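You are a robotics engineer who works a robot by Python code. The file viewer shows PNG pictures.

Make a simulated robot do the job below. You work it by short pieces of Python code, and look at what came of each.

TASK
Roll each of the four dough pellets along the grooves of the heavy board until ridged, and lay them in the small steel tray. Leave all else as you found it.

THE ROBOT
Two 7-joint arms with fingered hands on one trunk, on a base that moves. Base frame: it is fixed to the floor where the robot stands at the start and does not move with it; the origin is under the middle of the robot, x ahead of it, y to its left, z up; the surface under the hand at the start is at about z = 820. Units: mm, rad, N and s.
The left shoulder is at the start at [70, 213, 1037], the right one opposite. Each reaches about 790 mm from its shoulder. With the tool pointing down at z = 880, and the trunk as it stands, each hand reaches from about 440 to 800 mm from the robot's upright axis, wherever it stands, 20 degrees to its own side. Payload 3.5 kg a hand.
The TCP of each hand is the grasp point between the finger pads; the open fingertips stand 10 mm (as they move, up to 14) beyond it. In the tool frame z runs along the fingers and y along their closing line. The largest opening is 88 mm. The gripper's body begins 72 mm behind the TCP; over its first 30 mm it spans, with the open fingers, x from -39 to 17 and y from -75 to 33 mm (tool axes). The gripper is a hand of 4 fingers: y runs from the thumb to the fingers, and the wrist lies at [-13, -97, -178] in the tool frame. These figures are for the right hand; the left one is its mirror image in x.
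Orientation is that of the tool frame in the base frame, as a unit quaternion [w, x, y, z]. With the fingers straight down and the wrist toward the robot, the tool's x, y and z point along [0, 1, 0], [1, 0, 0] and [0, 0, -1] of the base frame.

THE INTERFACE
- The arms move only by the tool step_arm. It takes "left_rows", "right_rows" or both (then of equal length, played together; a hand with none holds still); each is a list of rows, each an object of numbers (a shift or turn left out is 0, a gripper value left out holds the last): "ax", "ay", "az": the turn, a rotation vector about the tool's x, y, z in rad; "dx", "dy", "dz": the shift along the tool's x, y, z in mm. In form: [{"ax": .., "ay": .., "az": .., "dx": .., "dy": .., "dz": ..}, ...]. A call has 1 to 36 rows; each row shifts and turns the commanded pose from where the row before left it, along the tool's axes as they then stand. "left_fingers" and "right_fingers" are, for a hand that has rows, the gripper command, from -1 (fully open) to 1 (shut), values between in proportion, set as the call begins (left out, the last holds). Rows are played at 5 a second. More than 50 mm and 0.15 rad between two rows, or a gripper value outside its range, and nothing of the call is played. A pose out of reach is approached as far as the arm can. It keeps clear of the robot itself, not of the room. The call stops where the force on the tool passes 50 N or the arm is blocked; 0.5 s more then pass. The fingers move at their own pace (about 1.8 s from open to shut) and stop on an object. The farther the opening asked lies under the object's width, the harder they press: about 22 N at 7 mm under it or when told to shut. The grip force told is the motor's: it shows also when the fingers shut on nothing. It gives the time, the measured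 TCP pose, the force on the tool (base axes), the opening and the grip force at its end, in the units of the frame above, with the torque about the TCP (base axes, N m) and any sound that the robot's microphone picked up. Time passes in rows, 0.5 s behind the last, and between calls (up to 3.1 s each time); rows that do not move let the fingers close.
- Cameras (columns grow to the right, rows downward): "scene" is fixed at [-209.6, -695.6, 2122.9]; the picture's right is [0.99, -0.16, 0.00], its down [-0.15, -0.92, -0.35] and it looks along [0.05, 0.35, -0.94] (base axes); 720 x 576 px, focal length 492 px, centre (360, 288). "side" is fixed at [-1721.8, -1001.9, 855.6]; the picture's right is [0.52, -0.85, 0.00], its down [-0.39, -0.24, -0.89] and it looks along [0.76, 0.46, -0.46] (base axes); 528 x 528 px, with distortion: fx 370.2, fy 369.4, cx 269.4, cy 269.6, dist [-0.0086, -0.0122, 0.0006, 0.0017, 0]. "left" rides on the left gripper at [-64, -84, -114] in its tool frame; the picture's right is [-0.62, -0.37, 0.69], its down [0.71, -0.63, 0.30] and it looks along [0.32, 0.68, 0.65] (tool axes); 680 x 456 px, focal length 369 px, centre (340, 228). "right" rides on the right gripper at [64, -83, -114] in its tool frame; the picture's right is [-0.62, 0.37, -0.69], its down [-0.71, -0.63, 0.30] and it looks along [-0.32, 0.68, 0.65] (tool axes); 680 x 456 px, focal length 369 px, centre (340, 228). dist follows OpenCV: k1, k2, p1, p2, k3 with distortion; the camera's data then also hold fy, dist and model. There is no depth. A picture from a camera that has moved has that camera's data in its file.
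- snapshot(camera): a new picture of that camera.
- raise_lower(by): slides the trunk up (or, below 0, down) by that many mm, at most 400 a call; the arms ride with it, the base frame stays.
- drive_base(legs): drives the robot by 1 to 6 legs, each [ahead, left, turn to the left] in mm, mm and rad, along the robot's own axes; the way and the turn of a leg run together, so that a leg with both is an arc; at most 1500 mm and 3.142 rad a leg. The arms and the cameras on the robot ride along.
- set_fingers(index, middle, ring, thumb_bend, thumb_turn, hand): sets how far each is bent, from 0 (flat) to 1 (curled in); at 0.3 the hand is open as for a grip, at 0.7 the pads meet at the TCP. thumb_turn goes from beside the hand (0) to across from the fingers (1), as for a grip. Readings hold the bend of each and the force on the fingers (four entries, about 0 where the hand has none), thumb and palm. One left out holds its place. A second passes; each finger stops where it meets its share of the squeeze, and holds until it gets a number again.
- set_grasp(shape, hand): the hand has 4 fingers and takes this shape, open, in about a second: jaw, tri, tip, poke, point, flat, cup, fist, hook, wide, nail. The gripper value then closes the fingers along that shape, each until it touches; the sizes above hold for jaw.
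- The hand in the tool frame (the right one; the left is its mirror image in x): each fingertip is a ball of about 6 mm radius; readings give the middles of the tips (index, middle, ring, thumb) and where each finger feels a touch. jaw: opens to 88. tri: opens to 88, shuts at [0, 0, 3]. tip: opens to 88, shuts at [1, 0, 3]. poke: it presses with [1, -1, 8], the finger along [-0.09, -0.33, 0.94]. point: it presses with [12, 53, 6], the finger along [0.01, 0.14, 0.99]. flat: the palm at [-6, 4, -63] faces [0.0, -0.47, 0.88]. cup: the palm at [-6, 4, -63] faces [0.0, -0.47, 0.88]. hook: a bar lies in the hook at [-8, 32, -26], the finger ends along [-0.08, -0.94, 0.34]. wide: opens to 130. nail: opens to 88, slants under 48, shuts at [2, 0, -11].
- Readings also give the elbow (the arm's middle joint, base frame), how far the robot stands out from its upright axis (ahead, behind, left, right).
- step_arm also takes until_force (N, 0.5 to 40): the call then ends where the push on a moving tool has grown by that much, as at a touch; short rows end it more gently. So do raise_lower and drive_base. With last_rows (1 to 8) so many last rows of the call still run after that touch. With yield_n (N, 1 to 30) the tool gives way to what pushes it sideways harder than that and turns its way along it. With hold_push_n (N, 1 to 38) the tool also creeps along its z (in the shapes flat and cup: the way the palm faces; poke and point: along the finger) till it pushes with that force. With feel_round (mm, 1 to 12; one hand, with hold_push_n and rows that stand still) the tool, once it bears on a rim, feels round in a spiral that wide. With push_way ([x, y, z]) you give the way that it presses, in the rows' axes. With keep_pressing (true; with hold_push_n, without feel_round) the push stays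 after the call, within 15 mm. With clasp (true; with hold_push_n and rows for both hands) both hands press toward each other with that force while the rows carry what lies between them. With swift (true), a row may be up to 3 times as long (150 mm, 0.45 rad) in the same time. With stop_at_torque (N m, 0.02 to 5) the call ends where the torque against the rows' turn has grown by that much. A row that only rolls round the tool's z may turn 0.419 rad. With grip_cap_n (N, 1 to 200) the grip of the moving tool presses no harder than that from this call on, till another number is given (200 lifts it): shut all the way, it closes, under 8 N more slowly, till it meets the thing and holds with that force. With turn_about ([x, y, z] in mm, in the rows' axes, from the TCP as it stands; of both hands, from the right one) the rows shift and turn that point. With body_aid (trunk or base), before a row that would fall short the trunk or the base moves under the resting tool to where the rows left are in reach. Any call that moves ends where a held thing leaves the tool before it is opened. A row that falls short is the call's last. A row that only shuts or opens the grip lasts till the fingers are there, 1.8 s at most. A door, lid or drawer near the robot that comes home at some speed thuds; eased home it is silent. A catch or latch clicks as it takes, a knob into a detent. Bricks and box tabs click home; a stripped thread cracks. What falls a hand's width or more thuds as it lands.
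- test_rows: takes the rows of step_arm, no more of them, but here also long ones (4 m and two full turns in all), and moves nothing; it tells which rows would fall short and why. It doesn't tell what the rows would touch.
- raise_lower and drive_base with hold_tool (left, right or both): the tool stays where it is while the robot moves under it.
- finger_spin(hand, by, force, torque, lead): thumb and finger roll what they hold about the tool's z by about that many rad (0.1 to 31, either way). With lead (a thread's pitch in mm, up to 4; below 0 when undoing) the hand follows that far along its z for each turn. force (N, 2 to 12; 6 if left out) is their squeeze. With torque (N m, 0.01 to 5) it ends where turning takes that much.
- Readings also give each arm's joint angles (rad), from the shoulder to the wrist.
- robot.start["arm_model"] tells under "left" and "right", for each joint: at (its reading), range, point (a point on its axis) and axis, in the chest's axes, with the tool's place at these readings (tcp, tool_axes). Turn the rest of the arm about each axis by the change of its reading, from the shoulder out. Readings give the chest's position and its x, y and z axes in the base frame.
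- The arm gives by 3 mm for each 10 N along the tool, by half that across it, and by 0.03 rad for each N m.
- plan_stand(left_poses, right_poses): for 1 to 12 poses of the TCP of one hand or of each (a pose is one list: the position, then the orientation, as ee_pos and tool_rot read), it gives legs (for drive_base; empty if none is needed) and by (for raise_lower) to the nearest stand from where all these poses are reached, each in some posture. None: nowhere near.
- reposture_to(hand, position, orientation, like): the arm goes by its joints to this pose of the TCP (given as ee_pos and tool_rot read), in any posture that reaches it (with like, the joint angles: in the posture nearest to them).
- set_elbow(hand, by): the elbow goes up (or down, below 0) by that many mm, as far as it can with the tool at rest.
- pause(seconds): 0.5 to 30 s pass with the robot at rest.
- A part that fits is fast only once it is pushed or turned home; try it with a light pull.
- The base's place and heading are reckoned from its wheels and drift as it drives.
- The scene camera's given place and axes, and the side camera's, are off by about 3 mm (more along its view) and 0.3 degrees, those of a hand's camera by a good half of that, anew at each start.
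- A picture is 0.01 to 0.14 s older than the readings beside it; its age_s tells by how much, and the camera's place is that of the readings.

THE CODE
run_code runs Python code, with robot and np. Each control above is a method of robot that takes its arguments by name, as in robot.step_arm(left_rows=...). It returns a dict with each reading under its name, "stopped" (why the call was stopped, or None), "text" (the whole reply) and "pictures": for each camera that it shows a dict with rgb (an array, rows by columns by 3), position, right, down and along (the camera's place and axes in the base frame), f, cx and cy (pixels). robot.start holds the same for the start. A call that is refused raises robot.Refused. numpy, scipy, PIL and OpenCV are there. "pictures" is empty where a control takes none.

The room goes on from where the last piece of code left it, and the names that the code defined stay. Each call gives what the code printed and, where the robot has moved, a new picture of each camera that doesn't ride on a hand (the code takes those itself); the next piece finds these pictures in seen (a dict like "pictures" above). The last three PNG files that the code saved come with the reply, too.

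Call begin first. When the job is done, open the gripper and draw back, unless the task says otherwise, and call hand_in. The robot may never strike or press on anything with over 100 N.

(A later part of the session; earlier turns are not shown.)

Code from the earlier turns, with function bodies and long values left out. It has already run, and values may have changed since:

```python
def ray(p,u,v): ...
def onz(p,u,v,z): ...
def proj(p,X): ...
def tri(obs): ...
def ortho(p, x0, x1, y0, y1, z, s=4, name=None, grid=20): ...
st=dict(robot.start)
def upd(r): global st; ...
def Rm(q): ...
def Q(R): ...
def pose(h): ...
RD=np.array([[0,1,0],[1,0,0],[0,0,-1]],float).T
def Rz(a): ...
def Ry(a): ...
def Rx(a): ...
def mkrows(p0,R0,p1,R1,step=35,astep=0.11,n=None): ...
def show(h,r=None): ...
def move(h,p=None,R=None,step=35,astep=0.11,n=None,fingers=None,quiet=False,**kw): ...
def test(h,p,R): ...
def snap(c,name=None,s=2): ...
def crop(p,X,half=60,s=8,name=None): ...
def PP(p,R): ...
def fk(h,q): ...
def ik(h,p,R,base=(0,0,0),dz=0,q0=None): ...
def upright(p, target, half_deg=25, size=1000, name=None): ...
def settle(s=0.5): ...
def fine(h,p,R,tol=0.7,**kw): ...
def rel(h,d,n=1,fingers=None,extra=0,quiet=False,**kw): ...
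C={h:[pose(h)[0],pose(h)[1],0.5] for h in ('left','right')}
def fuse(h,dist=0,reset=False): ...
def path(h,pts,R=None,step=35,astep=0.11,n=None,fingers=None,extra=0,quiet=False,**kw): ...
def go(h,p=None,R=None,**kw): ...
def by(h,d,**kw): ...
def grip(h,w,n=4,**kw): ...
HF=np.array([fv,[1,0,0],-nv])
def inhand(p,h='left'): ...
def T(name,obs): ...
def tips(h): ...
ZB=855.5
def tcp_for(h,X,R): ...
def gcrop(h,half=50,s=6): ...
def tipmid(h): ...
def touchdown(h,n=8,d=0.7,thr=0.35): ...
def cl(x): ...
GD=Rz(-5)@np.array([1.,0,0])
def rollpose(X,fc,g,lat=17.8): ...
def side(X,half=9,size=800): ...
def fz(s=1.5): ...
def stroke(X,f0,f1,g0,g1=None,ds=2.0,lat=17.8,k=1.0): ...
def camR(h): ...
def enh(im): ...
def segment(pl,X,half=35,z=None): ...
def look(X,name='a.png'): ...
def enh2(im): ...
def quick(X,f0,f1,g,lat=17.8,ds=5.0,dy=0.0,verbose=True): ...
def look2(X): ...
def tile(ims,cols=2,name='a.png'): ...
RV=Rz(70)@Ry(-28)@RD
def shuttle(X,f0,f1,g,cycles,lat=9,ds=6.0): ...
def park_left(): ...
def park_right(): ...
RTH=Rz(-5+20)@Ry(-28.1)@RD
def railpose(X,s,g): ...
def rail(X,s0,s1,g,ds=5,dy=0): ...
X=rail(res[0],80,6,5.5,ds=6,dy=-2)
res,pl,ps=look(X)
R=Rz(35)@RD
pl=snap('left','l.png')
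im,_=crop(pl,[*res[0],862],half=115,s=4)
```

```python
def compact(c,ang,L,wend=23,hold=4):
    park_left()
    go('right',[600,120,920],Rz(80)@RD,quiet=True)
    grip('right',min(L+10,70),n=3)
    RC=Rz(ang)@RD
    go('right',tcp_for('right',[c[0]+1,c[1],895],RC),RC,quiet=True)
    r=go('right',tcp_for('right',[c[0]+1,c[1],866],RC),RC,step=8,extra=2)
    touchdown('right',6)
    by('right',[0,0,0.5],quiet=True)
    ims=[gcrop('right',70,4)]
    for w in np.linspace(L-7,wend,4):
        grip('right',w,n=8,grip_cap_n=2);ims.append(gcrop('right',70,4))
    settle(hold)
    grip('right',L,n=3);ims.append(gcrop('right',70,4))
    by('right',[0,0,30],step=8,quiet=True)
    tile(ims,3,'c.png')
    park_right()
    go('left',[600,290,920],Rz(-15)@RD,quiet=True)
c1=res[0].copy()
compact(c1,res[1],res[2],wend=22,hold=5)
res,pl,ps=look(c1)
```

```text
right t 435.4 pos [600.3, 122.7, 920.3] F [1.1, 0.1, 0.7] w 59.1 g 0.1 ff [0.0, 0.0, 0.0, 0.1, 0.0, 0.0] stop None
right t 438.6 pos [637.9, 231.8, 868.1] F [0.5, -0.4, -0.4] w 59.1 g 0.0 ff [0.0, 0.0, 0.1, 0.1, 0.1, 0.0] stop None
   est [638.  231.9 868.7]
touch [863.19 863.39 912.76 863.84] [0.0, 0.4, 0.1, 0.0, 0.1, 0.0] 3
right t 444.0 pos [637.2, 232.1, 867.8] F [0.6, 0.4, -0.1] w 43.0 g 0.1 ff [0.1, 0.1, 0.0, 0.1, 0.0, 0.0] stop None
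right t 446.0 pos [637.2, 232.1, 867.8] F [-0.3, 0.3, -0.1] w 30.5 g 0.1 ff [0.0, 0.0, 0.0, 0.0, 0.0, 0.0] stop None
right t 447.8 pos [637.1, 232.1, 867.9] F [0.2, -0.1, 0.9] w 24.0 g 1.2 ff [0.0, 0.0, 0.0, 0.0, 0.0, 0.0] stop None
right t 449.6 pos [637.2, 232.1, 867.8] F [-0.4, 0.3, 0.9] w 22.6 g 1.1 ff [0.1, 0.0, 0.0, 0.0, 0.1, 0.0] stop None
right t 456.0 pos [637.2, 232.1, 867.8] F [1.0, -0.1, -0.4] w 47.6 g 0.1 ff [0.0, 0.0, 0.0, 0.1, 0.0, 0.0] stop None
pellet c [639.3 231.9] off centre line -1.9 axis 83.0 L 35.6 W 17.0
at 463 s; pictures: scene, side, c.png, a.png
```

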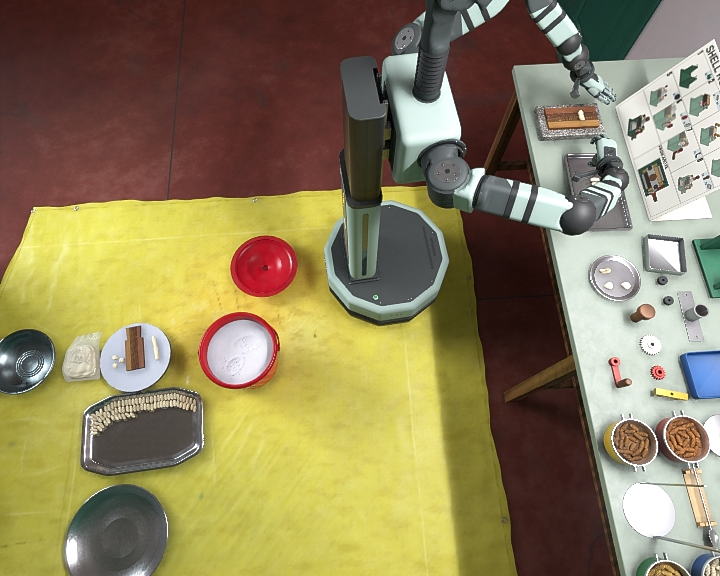

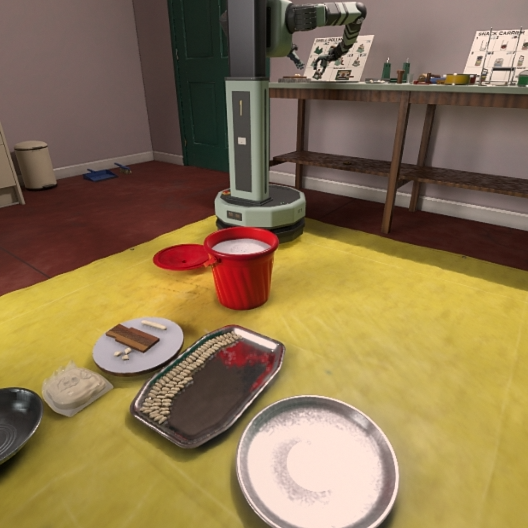

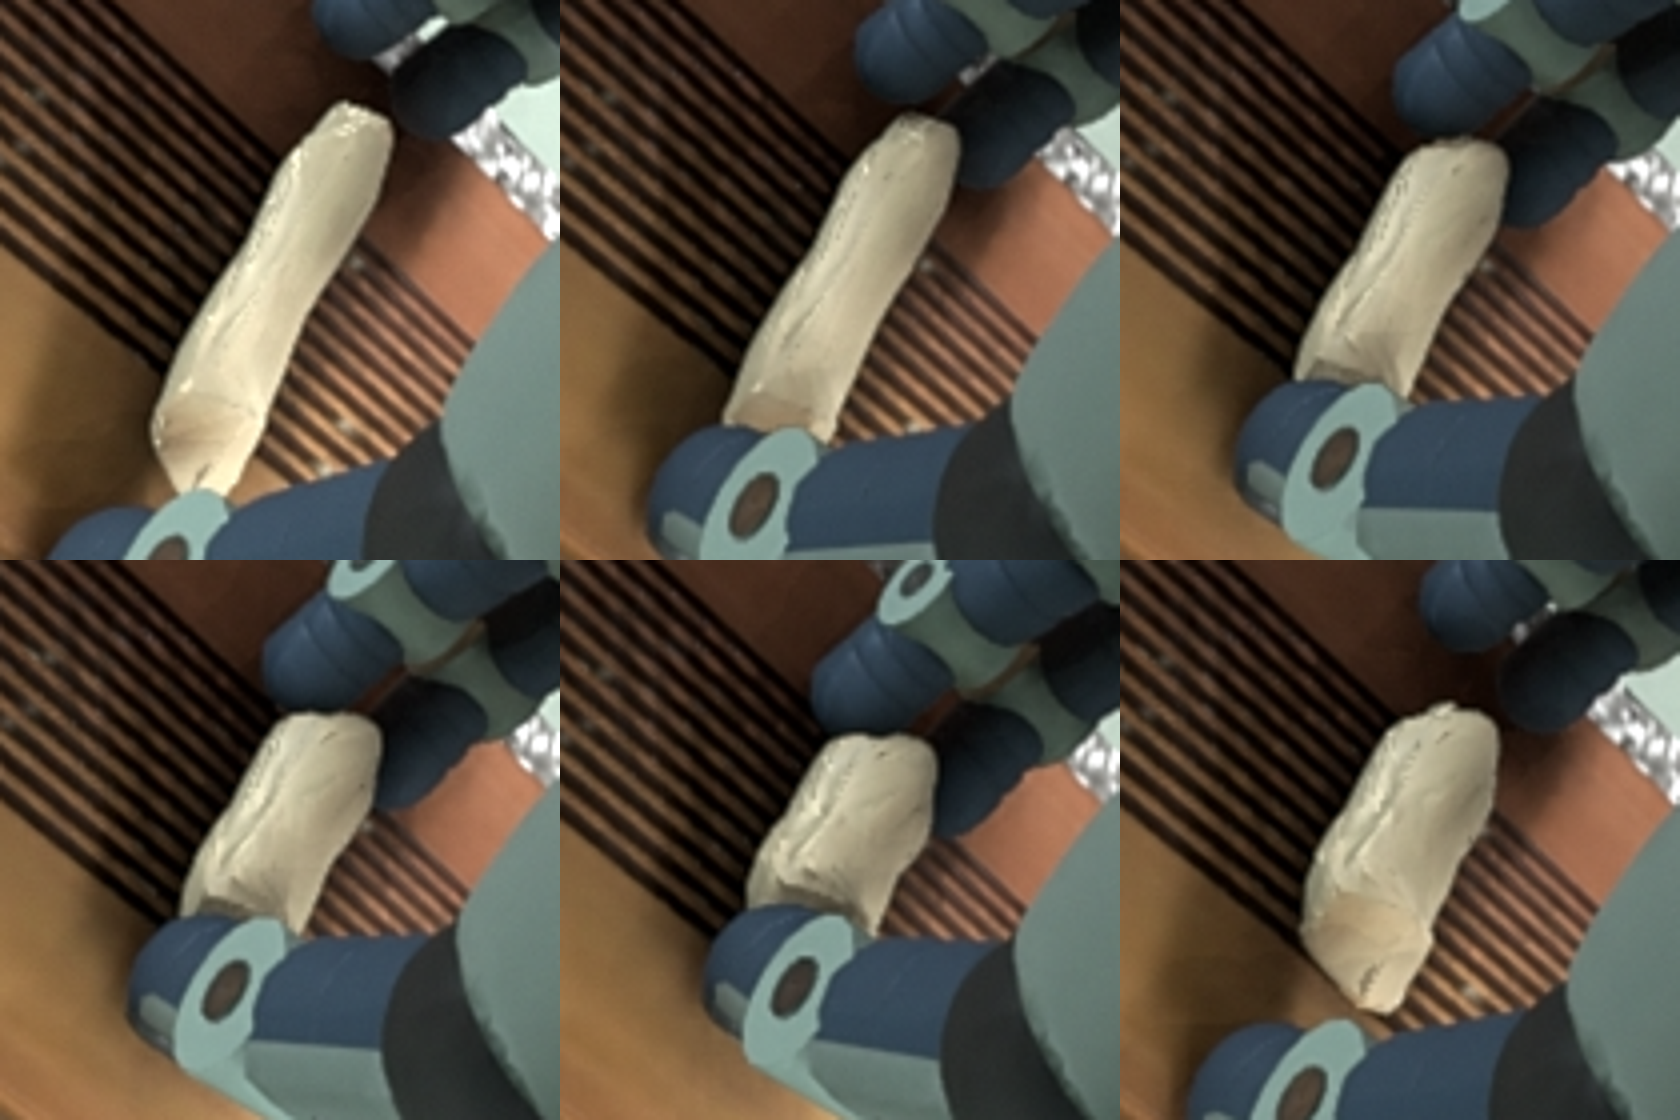

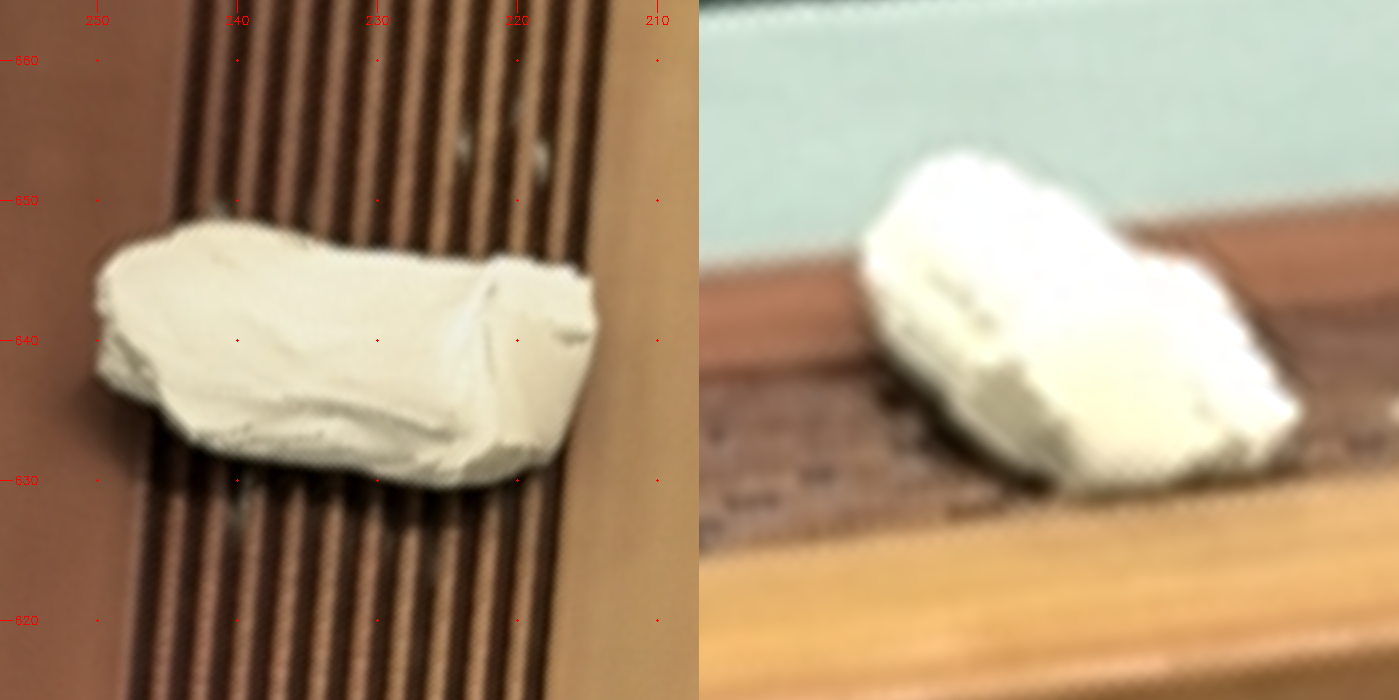

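```python
X=rail(res[0],8,78,10.5,ds=6,dy=1.5)
res,pl,ps=look(X)
```

```text
F [0.1, -0.5, 0.2] [0.0, 0.0, 0.0, 0.0, 0.0, 0.0] [ 0.2 -1.   0.8] None
pellet c [563.9 240.7] off centre line 0.3 axis 84.7 L 39.0 W 15.5
at 471 s; pictures: scene, side, a.png
```

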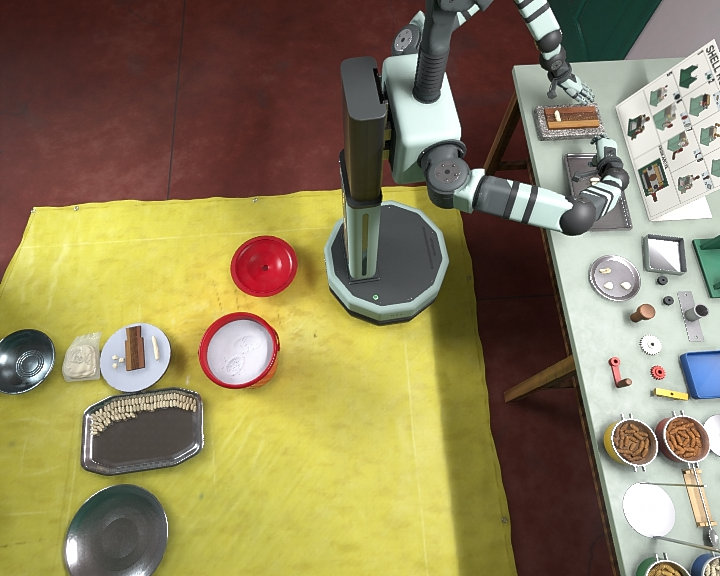

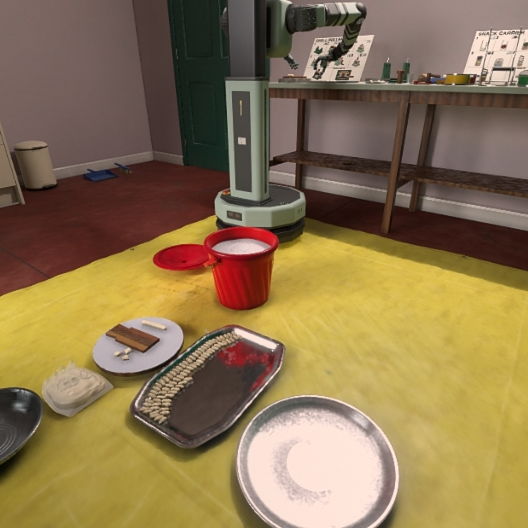

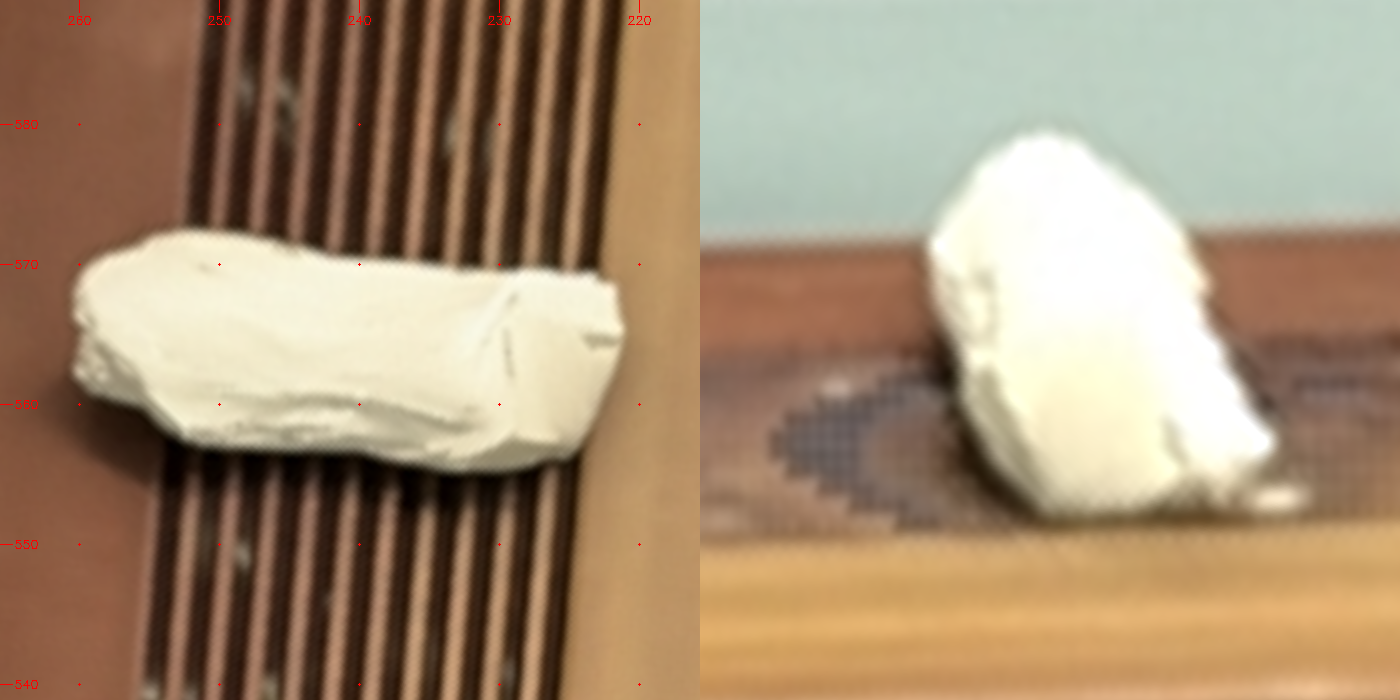

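```python
c1=res[0].copy();a1=res[1]
park_left()
go('right',[600,20,930],Rz(20)@RD,quiet=True)
go('right',[570,-50,960],Rz(-5)@RD,quiet=True,extra=2)
pt=snap('right');ortho(pt,520,740,-170,130,827,s=4,grid=20,name='a.png')
def pick(c,ang,zs,wopen,wclose,dx=(1,0)):
    R=Rz(ang-90)@RD
    grip('right',wopen,n=2)
    X=np.array([c[0]+dx[0],c[1]+dx[1]])
    go('right',tcp_for('right',[*X,zs+45],R),R,quiet=True)
    go('right',tcp_for('right',[*X,zs+24],R),R,step=10,extra=2,quiet=True)
    go('right',tcp_for('right',[*X,zs+10],R),R,step=6,extra=2,quiet=True)
    touchdown('right',7)
    by('right',[0,0,0.4],quiet=True)
    ims=[gcrop('right')]
    grip('right',wclose,n=3,grip_cap_n=1);ims.append(gcrop('right'))
    r=by('right',[0,0,9],step=3);ims.append(gcrop('right'))
    tile(ims,3,'c.png');return r
go('right',[570,150,920],Rz(-5)@RD,quiet=True)
r=pick(c1,a1,ZB,27,8.5)
```

```text
right t 480.3 pos [570.8, 153.2, 921.2] F [0.6, 0.9, 0.5] w 26.3 g 0.1 ff [0.1, 0.0, 0.0, 0.0, 0.0, 0.0] stop None
touch [863.37 864.19 913.04 864.92] [0.4, 0.0, 0.1, 0.0, 0.0, 0.0] 0
right t 486.6 pos [565.6, 239.8, 866.9] F [-1.1, -0.7, 0.8] w 6.7 g 0.9 ff [0.0, 0.0, 0.0, 0.0, 0.8, 0.0] stop None
right t 487.7 pos [565.4, 238.4, 876.2] F [0.1, -0.4, -0.1] w 4.2 g 0.8 ff [0.0, 0.0, 0.1, 0.0, 0.0, 0.0] stop None
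   est [565.6 239.7 876.3]
at 488 s; pictures: scene, side, a.png, c.png
```

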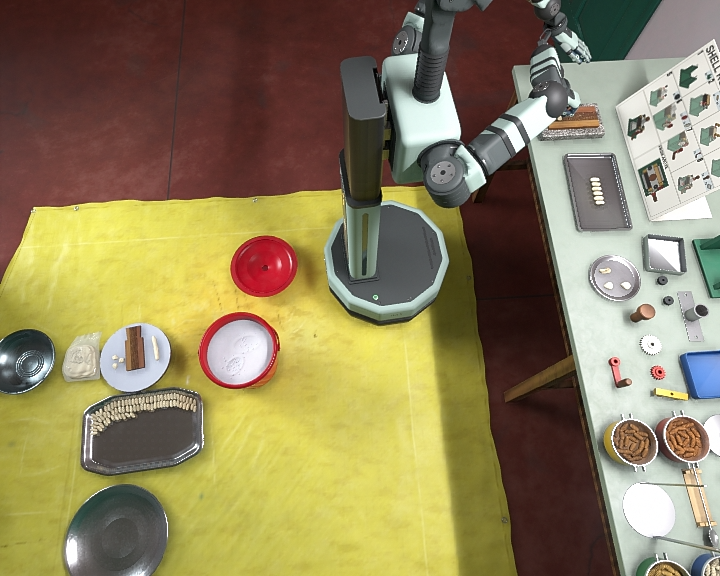

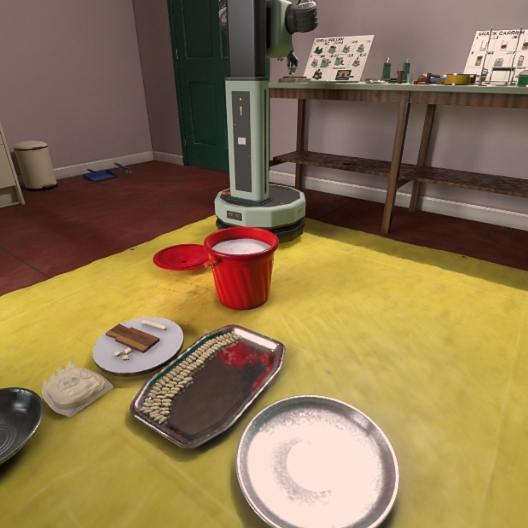

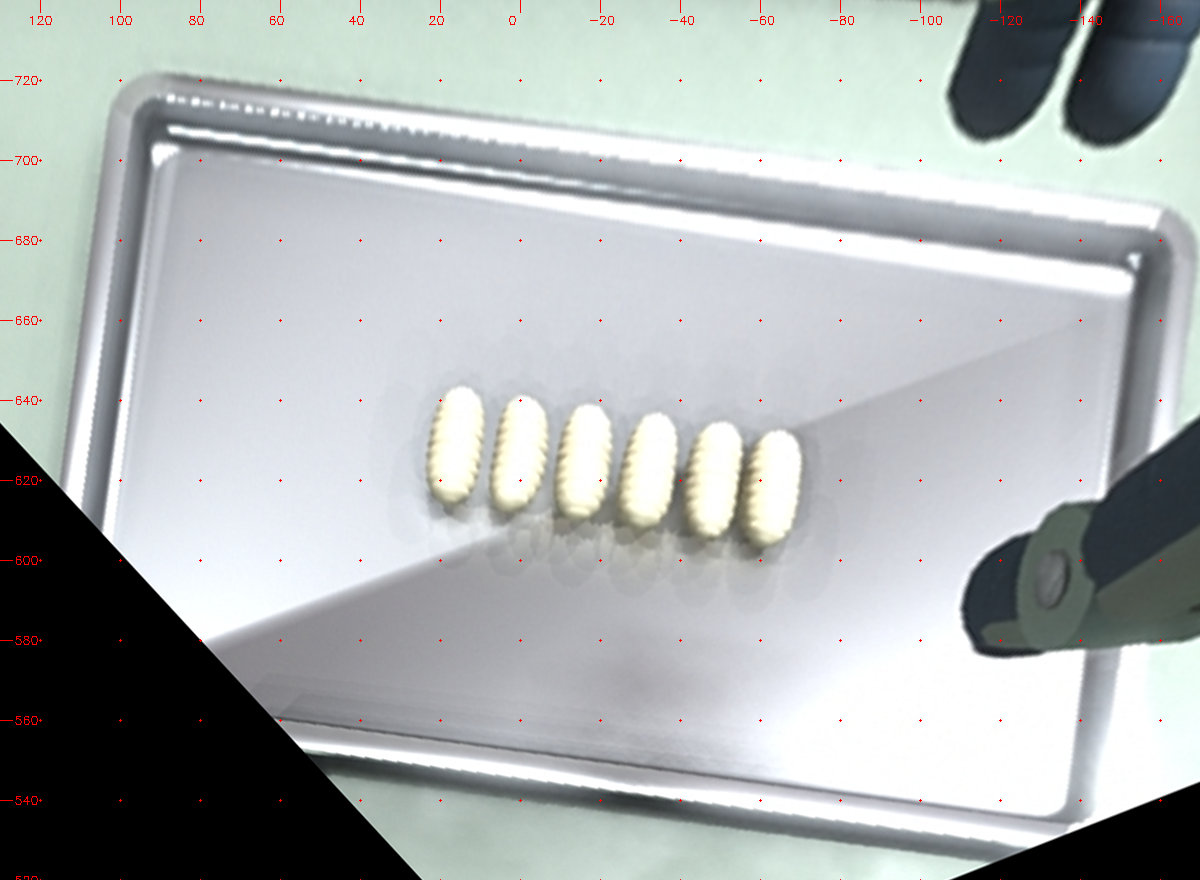

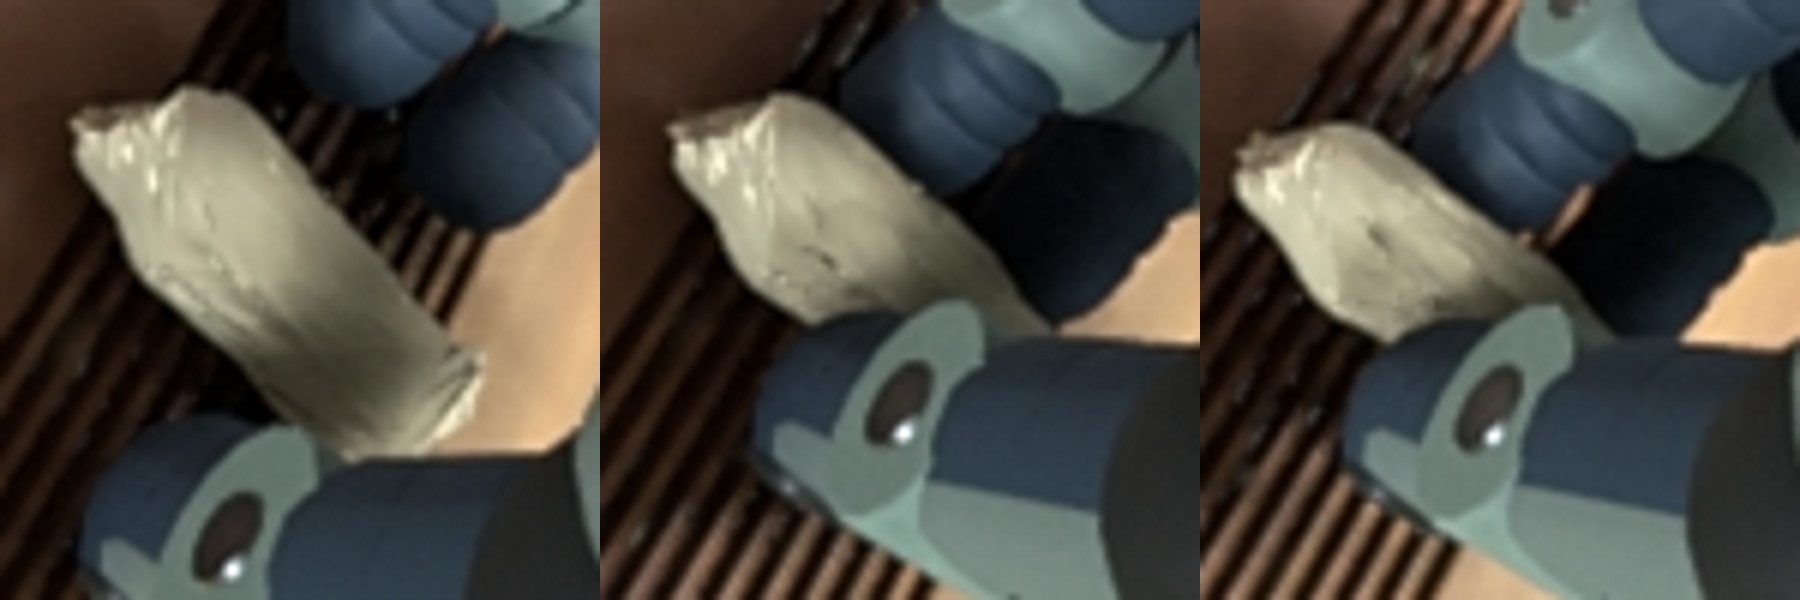

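```python
ZT=826.0
def lay(X,yaw,zs,wopen=26,via=()):
    R=Rz(yaw)@RD
    for p,Rv in via:
        r=go('right',p,Rv,step=30,astep=0.1,quiet=True)
        if r['stopped']: print(r['stopped']);return r
    r=go('right',tcp_for('right',[*X,zs+24],R),R,step=30,astep=0.1,quiet=True)
    if r['stopped']: print(r['stopped']);return r
    r=go('right',tcp_for('right',[*X,zs+9.5],R),R,step=6)
    ims=[gcrop('right')]
    grip('right',wopen,n=3);ims.append(gcrop('right'))
    by('right',[0,0,30],step=8,quiet=True);ims.append(gcrop('right'))
    tile(ims,3,'c.png');return r
r=lay([606,62],-6,ZT,via=[([580,170,880],Rz(-6)@RD),([600,90,862],Rz(-6)@RD)])
go('right',[585,20,885],Rz(-6)@RD,extra=1,quiet=True)
pt=snap('right');ortho(pt,560,680,-10,110,833,s=7,grid=10,name='a.png');
```

```text
right t 492.5 pos [609.3, 62.1, 837.8] F [-0.6, -0.3, -0.4] w 3.8 g 0.3 ff [0.0, 0.1, 0.1, 0.0, 0.1, 0.1] stop None
   est [608.7  61.9 838.2]
right t 493.9 pos [609.4, 62.0, 837.8] F [-0.2, 0.5, 0.7] w 23.8 g 0.1 ff [0.1, 0.1, 0.0, 0.0, 0.0, 0.0] stop None
at 496 s; pictures: scene, side, c.png, a.png
```

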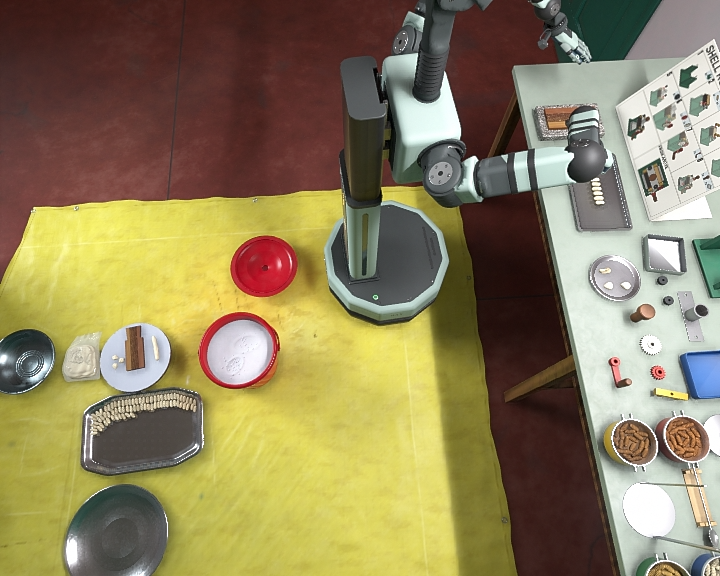

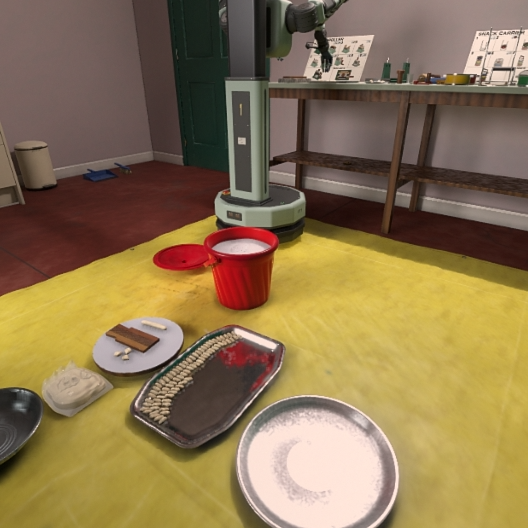

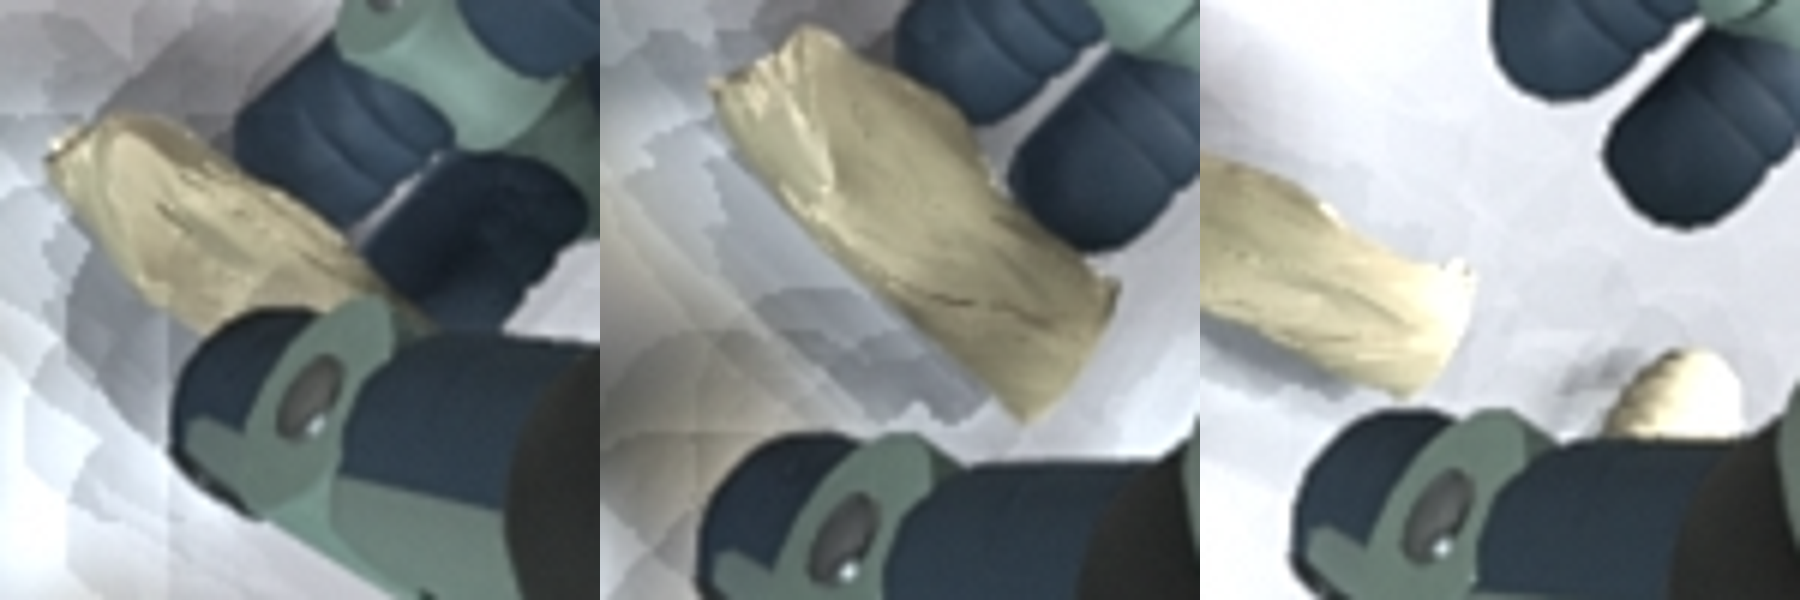

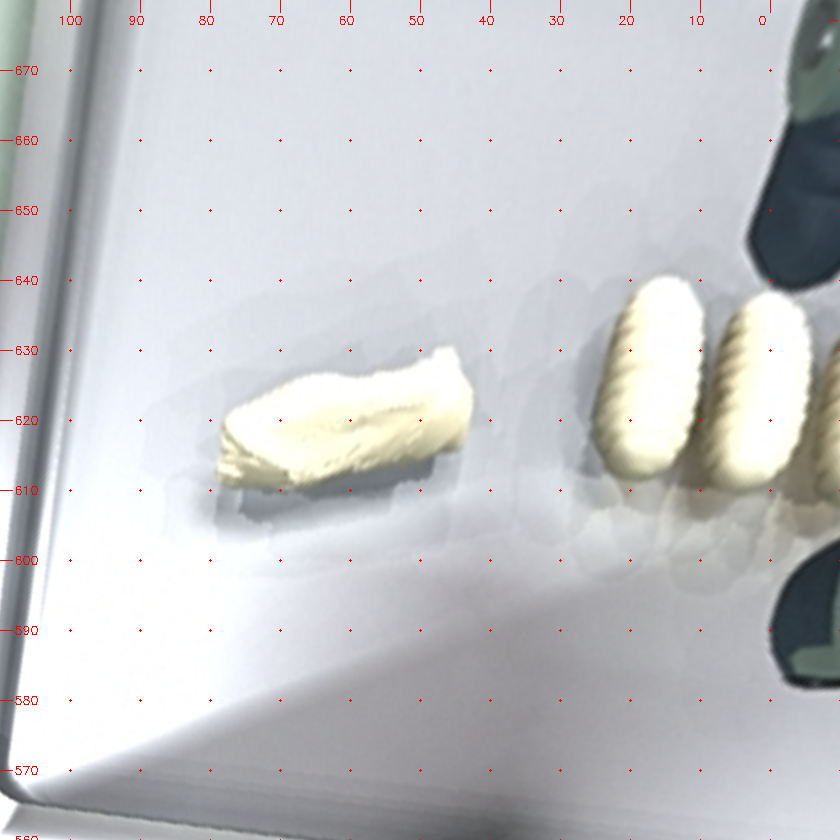

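```python
go('right',[575,-150,920],Rz(-30)@RD,quiet=True)
go('right',[548,-305,890],Rz(-25)@RD,extra=2,quiet=True)
pa=snap('right')
go('right',[556,-300,880],Rz(-88)@RD,extra=2,quiet=True)
pb=snap('right')
tile([ortho(p,525,635,-355,-255,832.5,s=7,grid=10) for p in (pa,pb)],2,'a.png')
```

```text
at 504 s; pictures: scene, side, a.png
```

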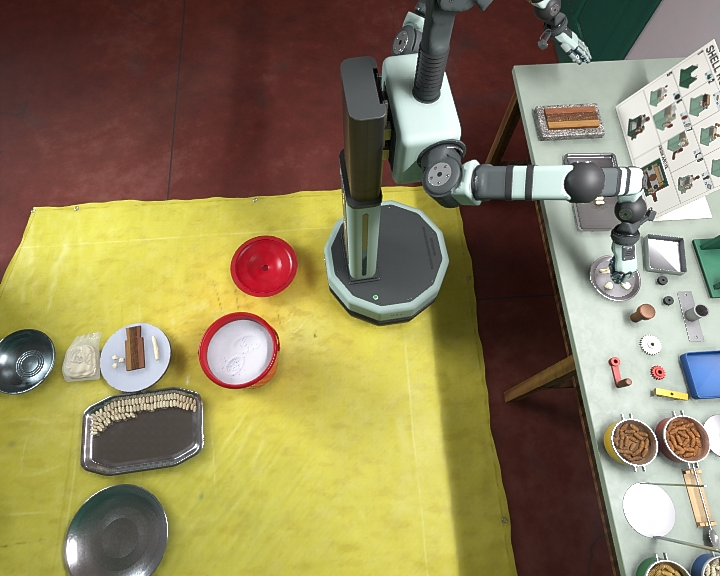

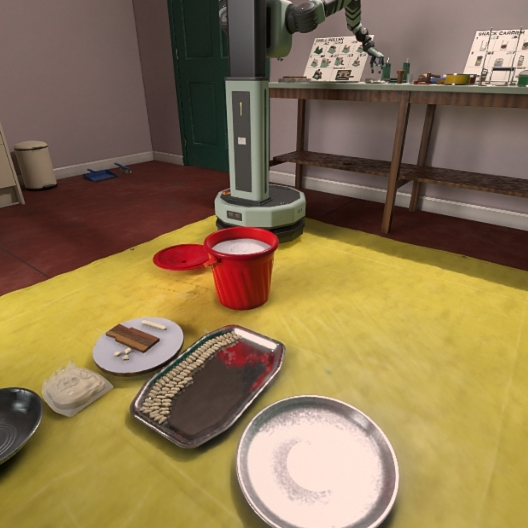

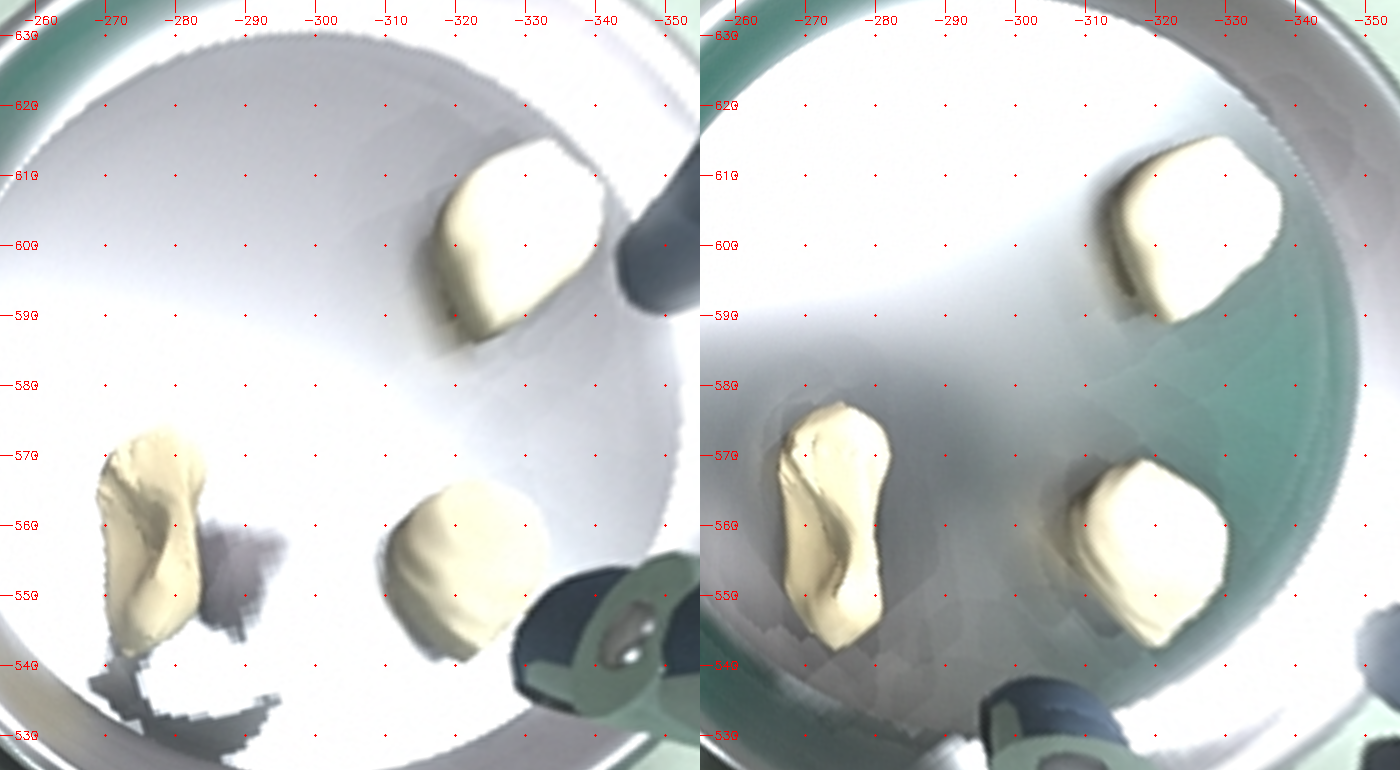

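```python
ZP=825.0
r=pick([555.5,-321],18,ZP,26,12.5,dx=(0,0))
```

```text
right t 504.7 pos [555.1, -301.4, 881.4] F [0.9, 0.4, 0.2] w 23.8 g 0.1 ff [0.0, 0.0, 0.1, 0.1, 0.0, 0.1] stop None
touch [830.68 830.96 879.53 830.77] [0.1, 0.0, 0.1, 0.1, 0.4, 0.0] 5
right t 513.1 pos [556.5, -321.8, 833.8] F [0.1, 0.2, -0.4] w 14.8 g 1.3 ff [0.4, 0.1, 0.0, 0.0, 0.0, 0.1] stop None
right t 513.9 pos [555.8, -322.3, 843.3] F [-0.2, 0.2, -0.1] w 14.4 g 1.3 ff [0.1, 0.0, 0.0, 0.0, 0.0, 0.1] stop None
   est [ 555.8 -321.9  843.1]
at 514 s; pictures: scene, side, c.png
```

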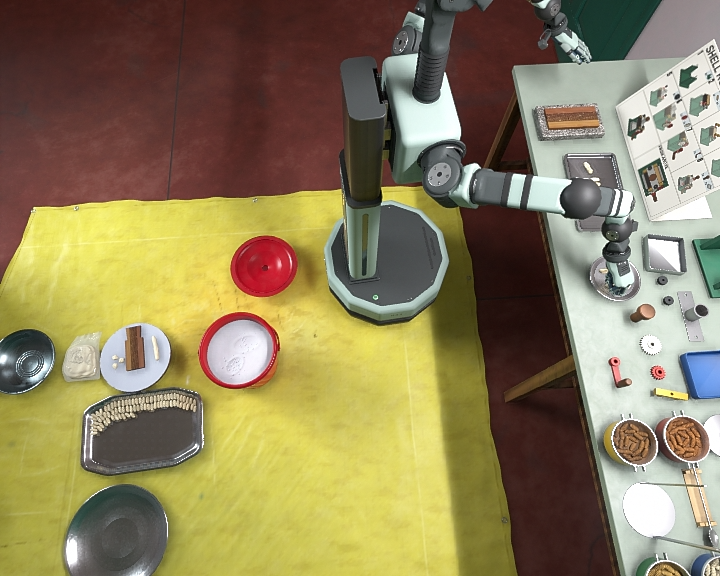

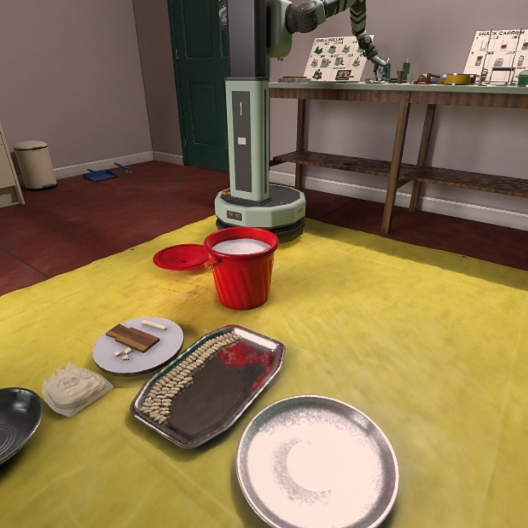

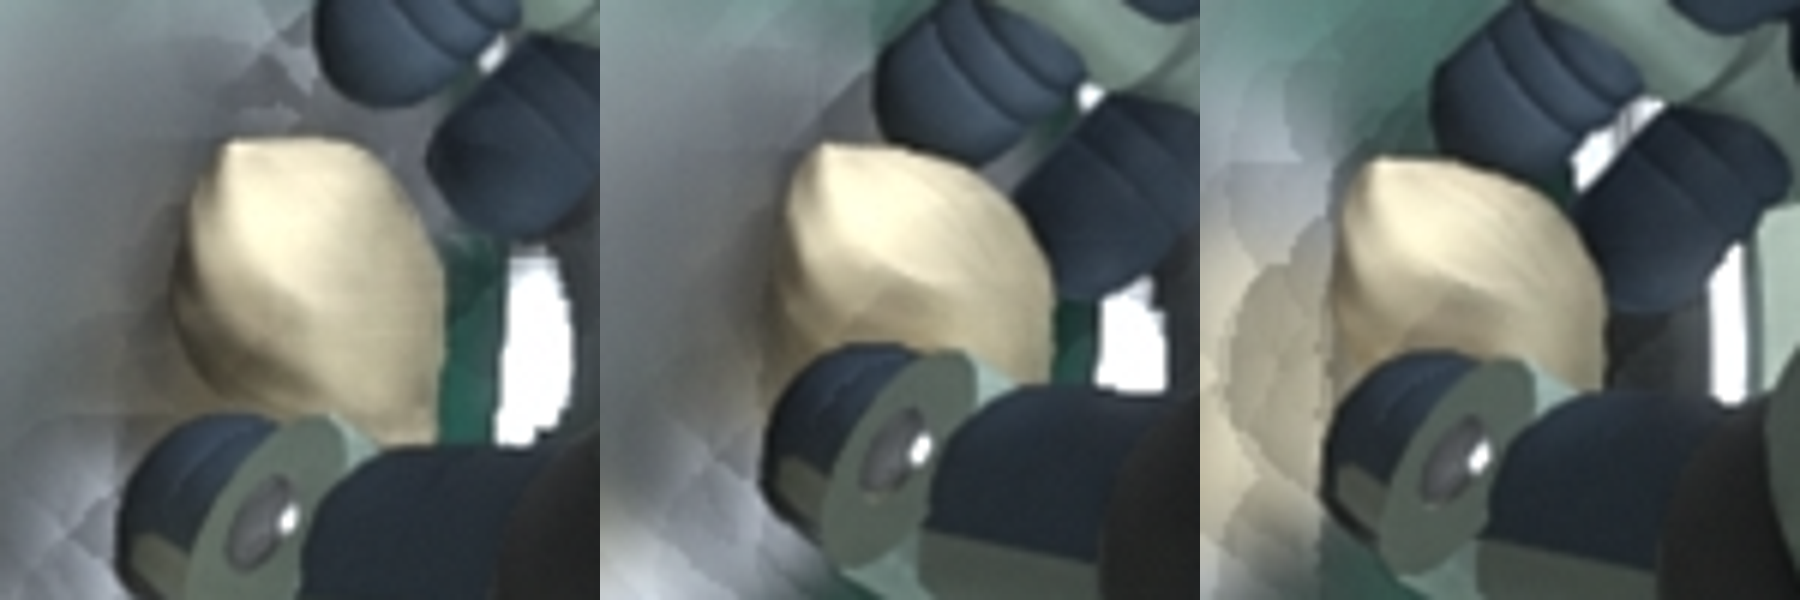

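```python
def to_board(yaw,x=556):
    r=by('right',[0,0,18],step=8)
    if r['stopped']: return r
    return lay([x,cl(x)-0.5],yaw,ZB-0.3,wopen=29,via=[([580,-100,866],Rz(-48)@RD),([570,120,880],Rz(yaw-5)@RD)])
r=to_board(6)
if not r['stopped']:
    go('right',[590,130,920],Rz(20)@RD,quiet=True)
    go('right',[615,70,887],RV,quiet=True)
    go('left',[580,290,920],Rz(-15)@RD,quiet=True)
    res,pl,ps=look([556,241])
```

```text
right t 514.9 pos [557.1, -321.3, 859.9] F [0.3, -0.5, -1.5] w 14.4 g 1.2 ff [0.0, 0.0, 0.0, 0.0, 0.1, 0.0] stop None
   est [ 556.  -321.8  860.9]
right t 521.7 pos [554.6, 240.7, 867.1] F [0.5, 0.2, 0.3] w 14.4 g 1.2 ff [0.0, 0.1, 0.0, 0.0, 0.1, 0.1] stop None
   est [554.6 240.9 867.4]
right t 523.1 pos [554.5, 240.7, 867.0] F [-0.1, 0.6, 0.3] w 28.0 g 0.1 ff [0.0, 0.1, 0.0, 0.1, 0.0, 0.0] stop None
pellet c [554.3 241.5] off centre line 0.3 axis 87.5 L 26.4 W 22.6
at 531 s; pictures: scene, side, c.png, a.png
```

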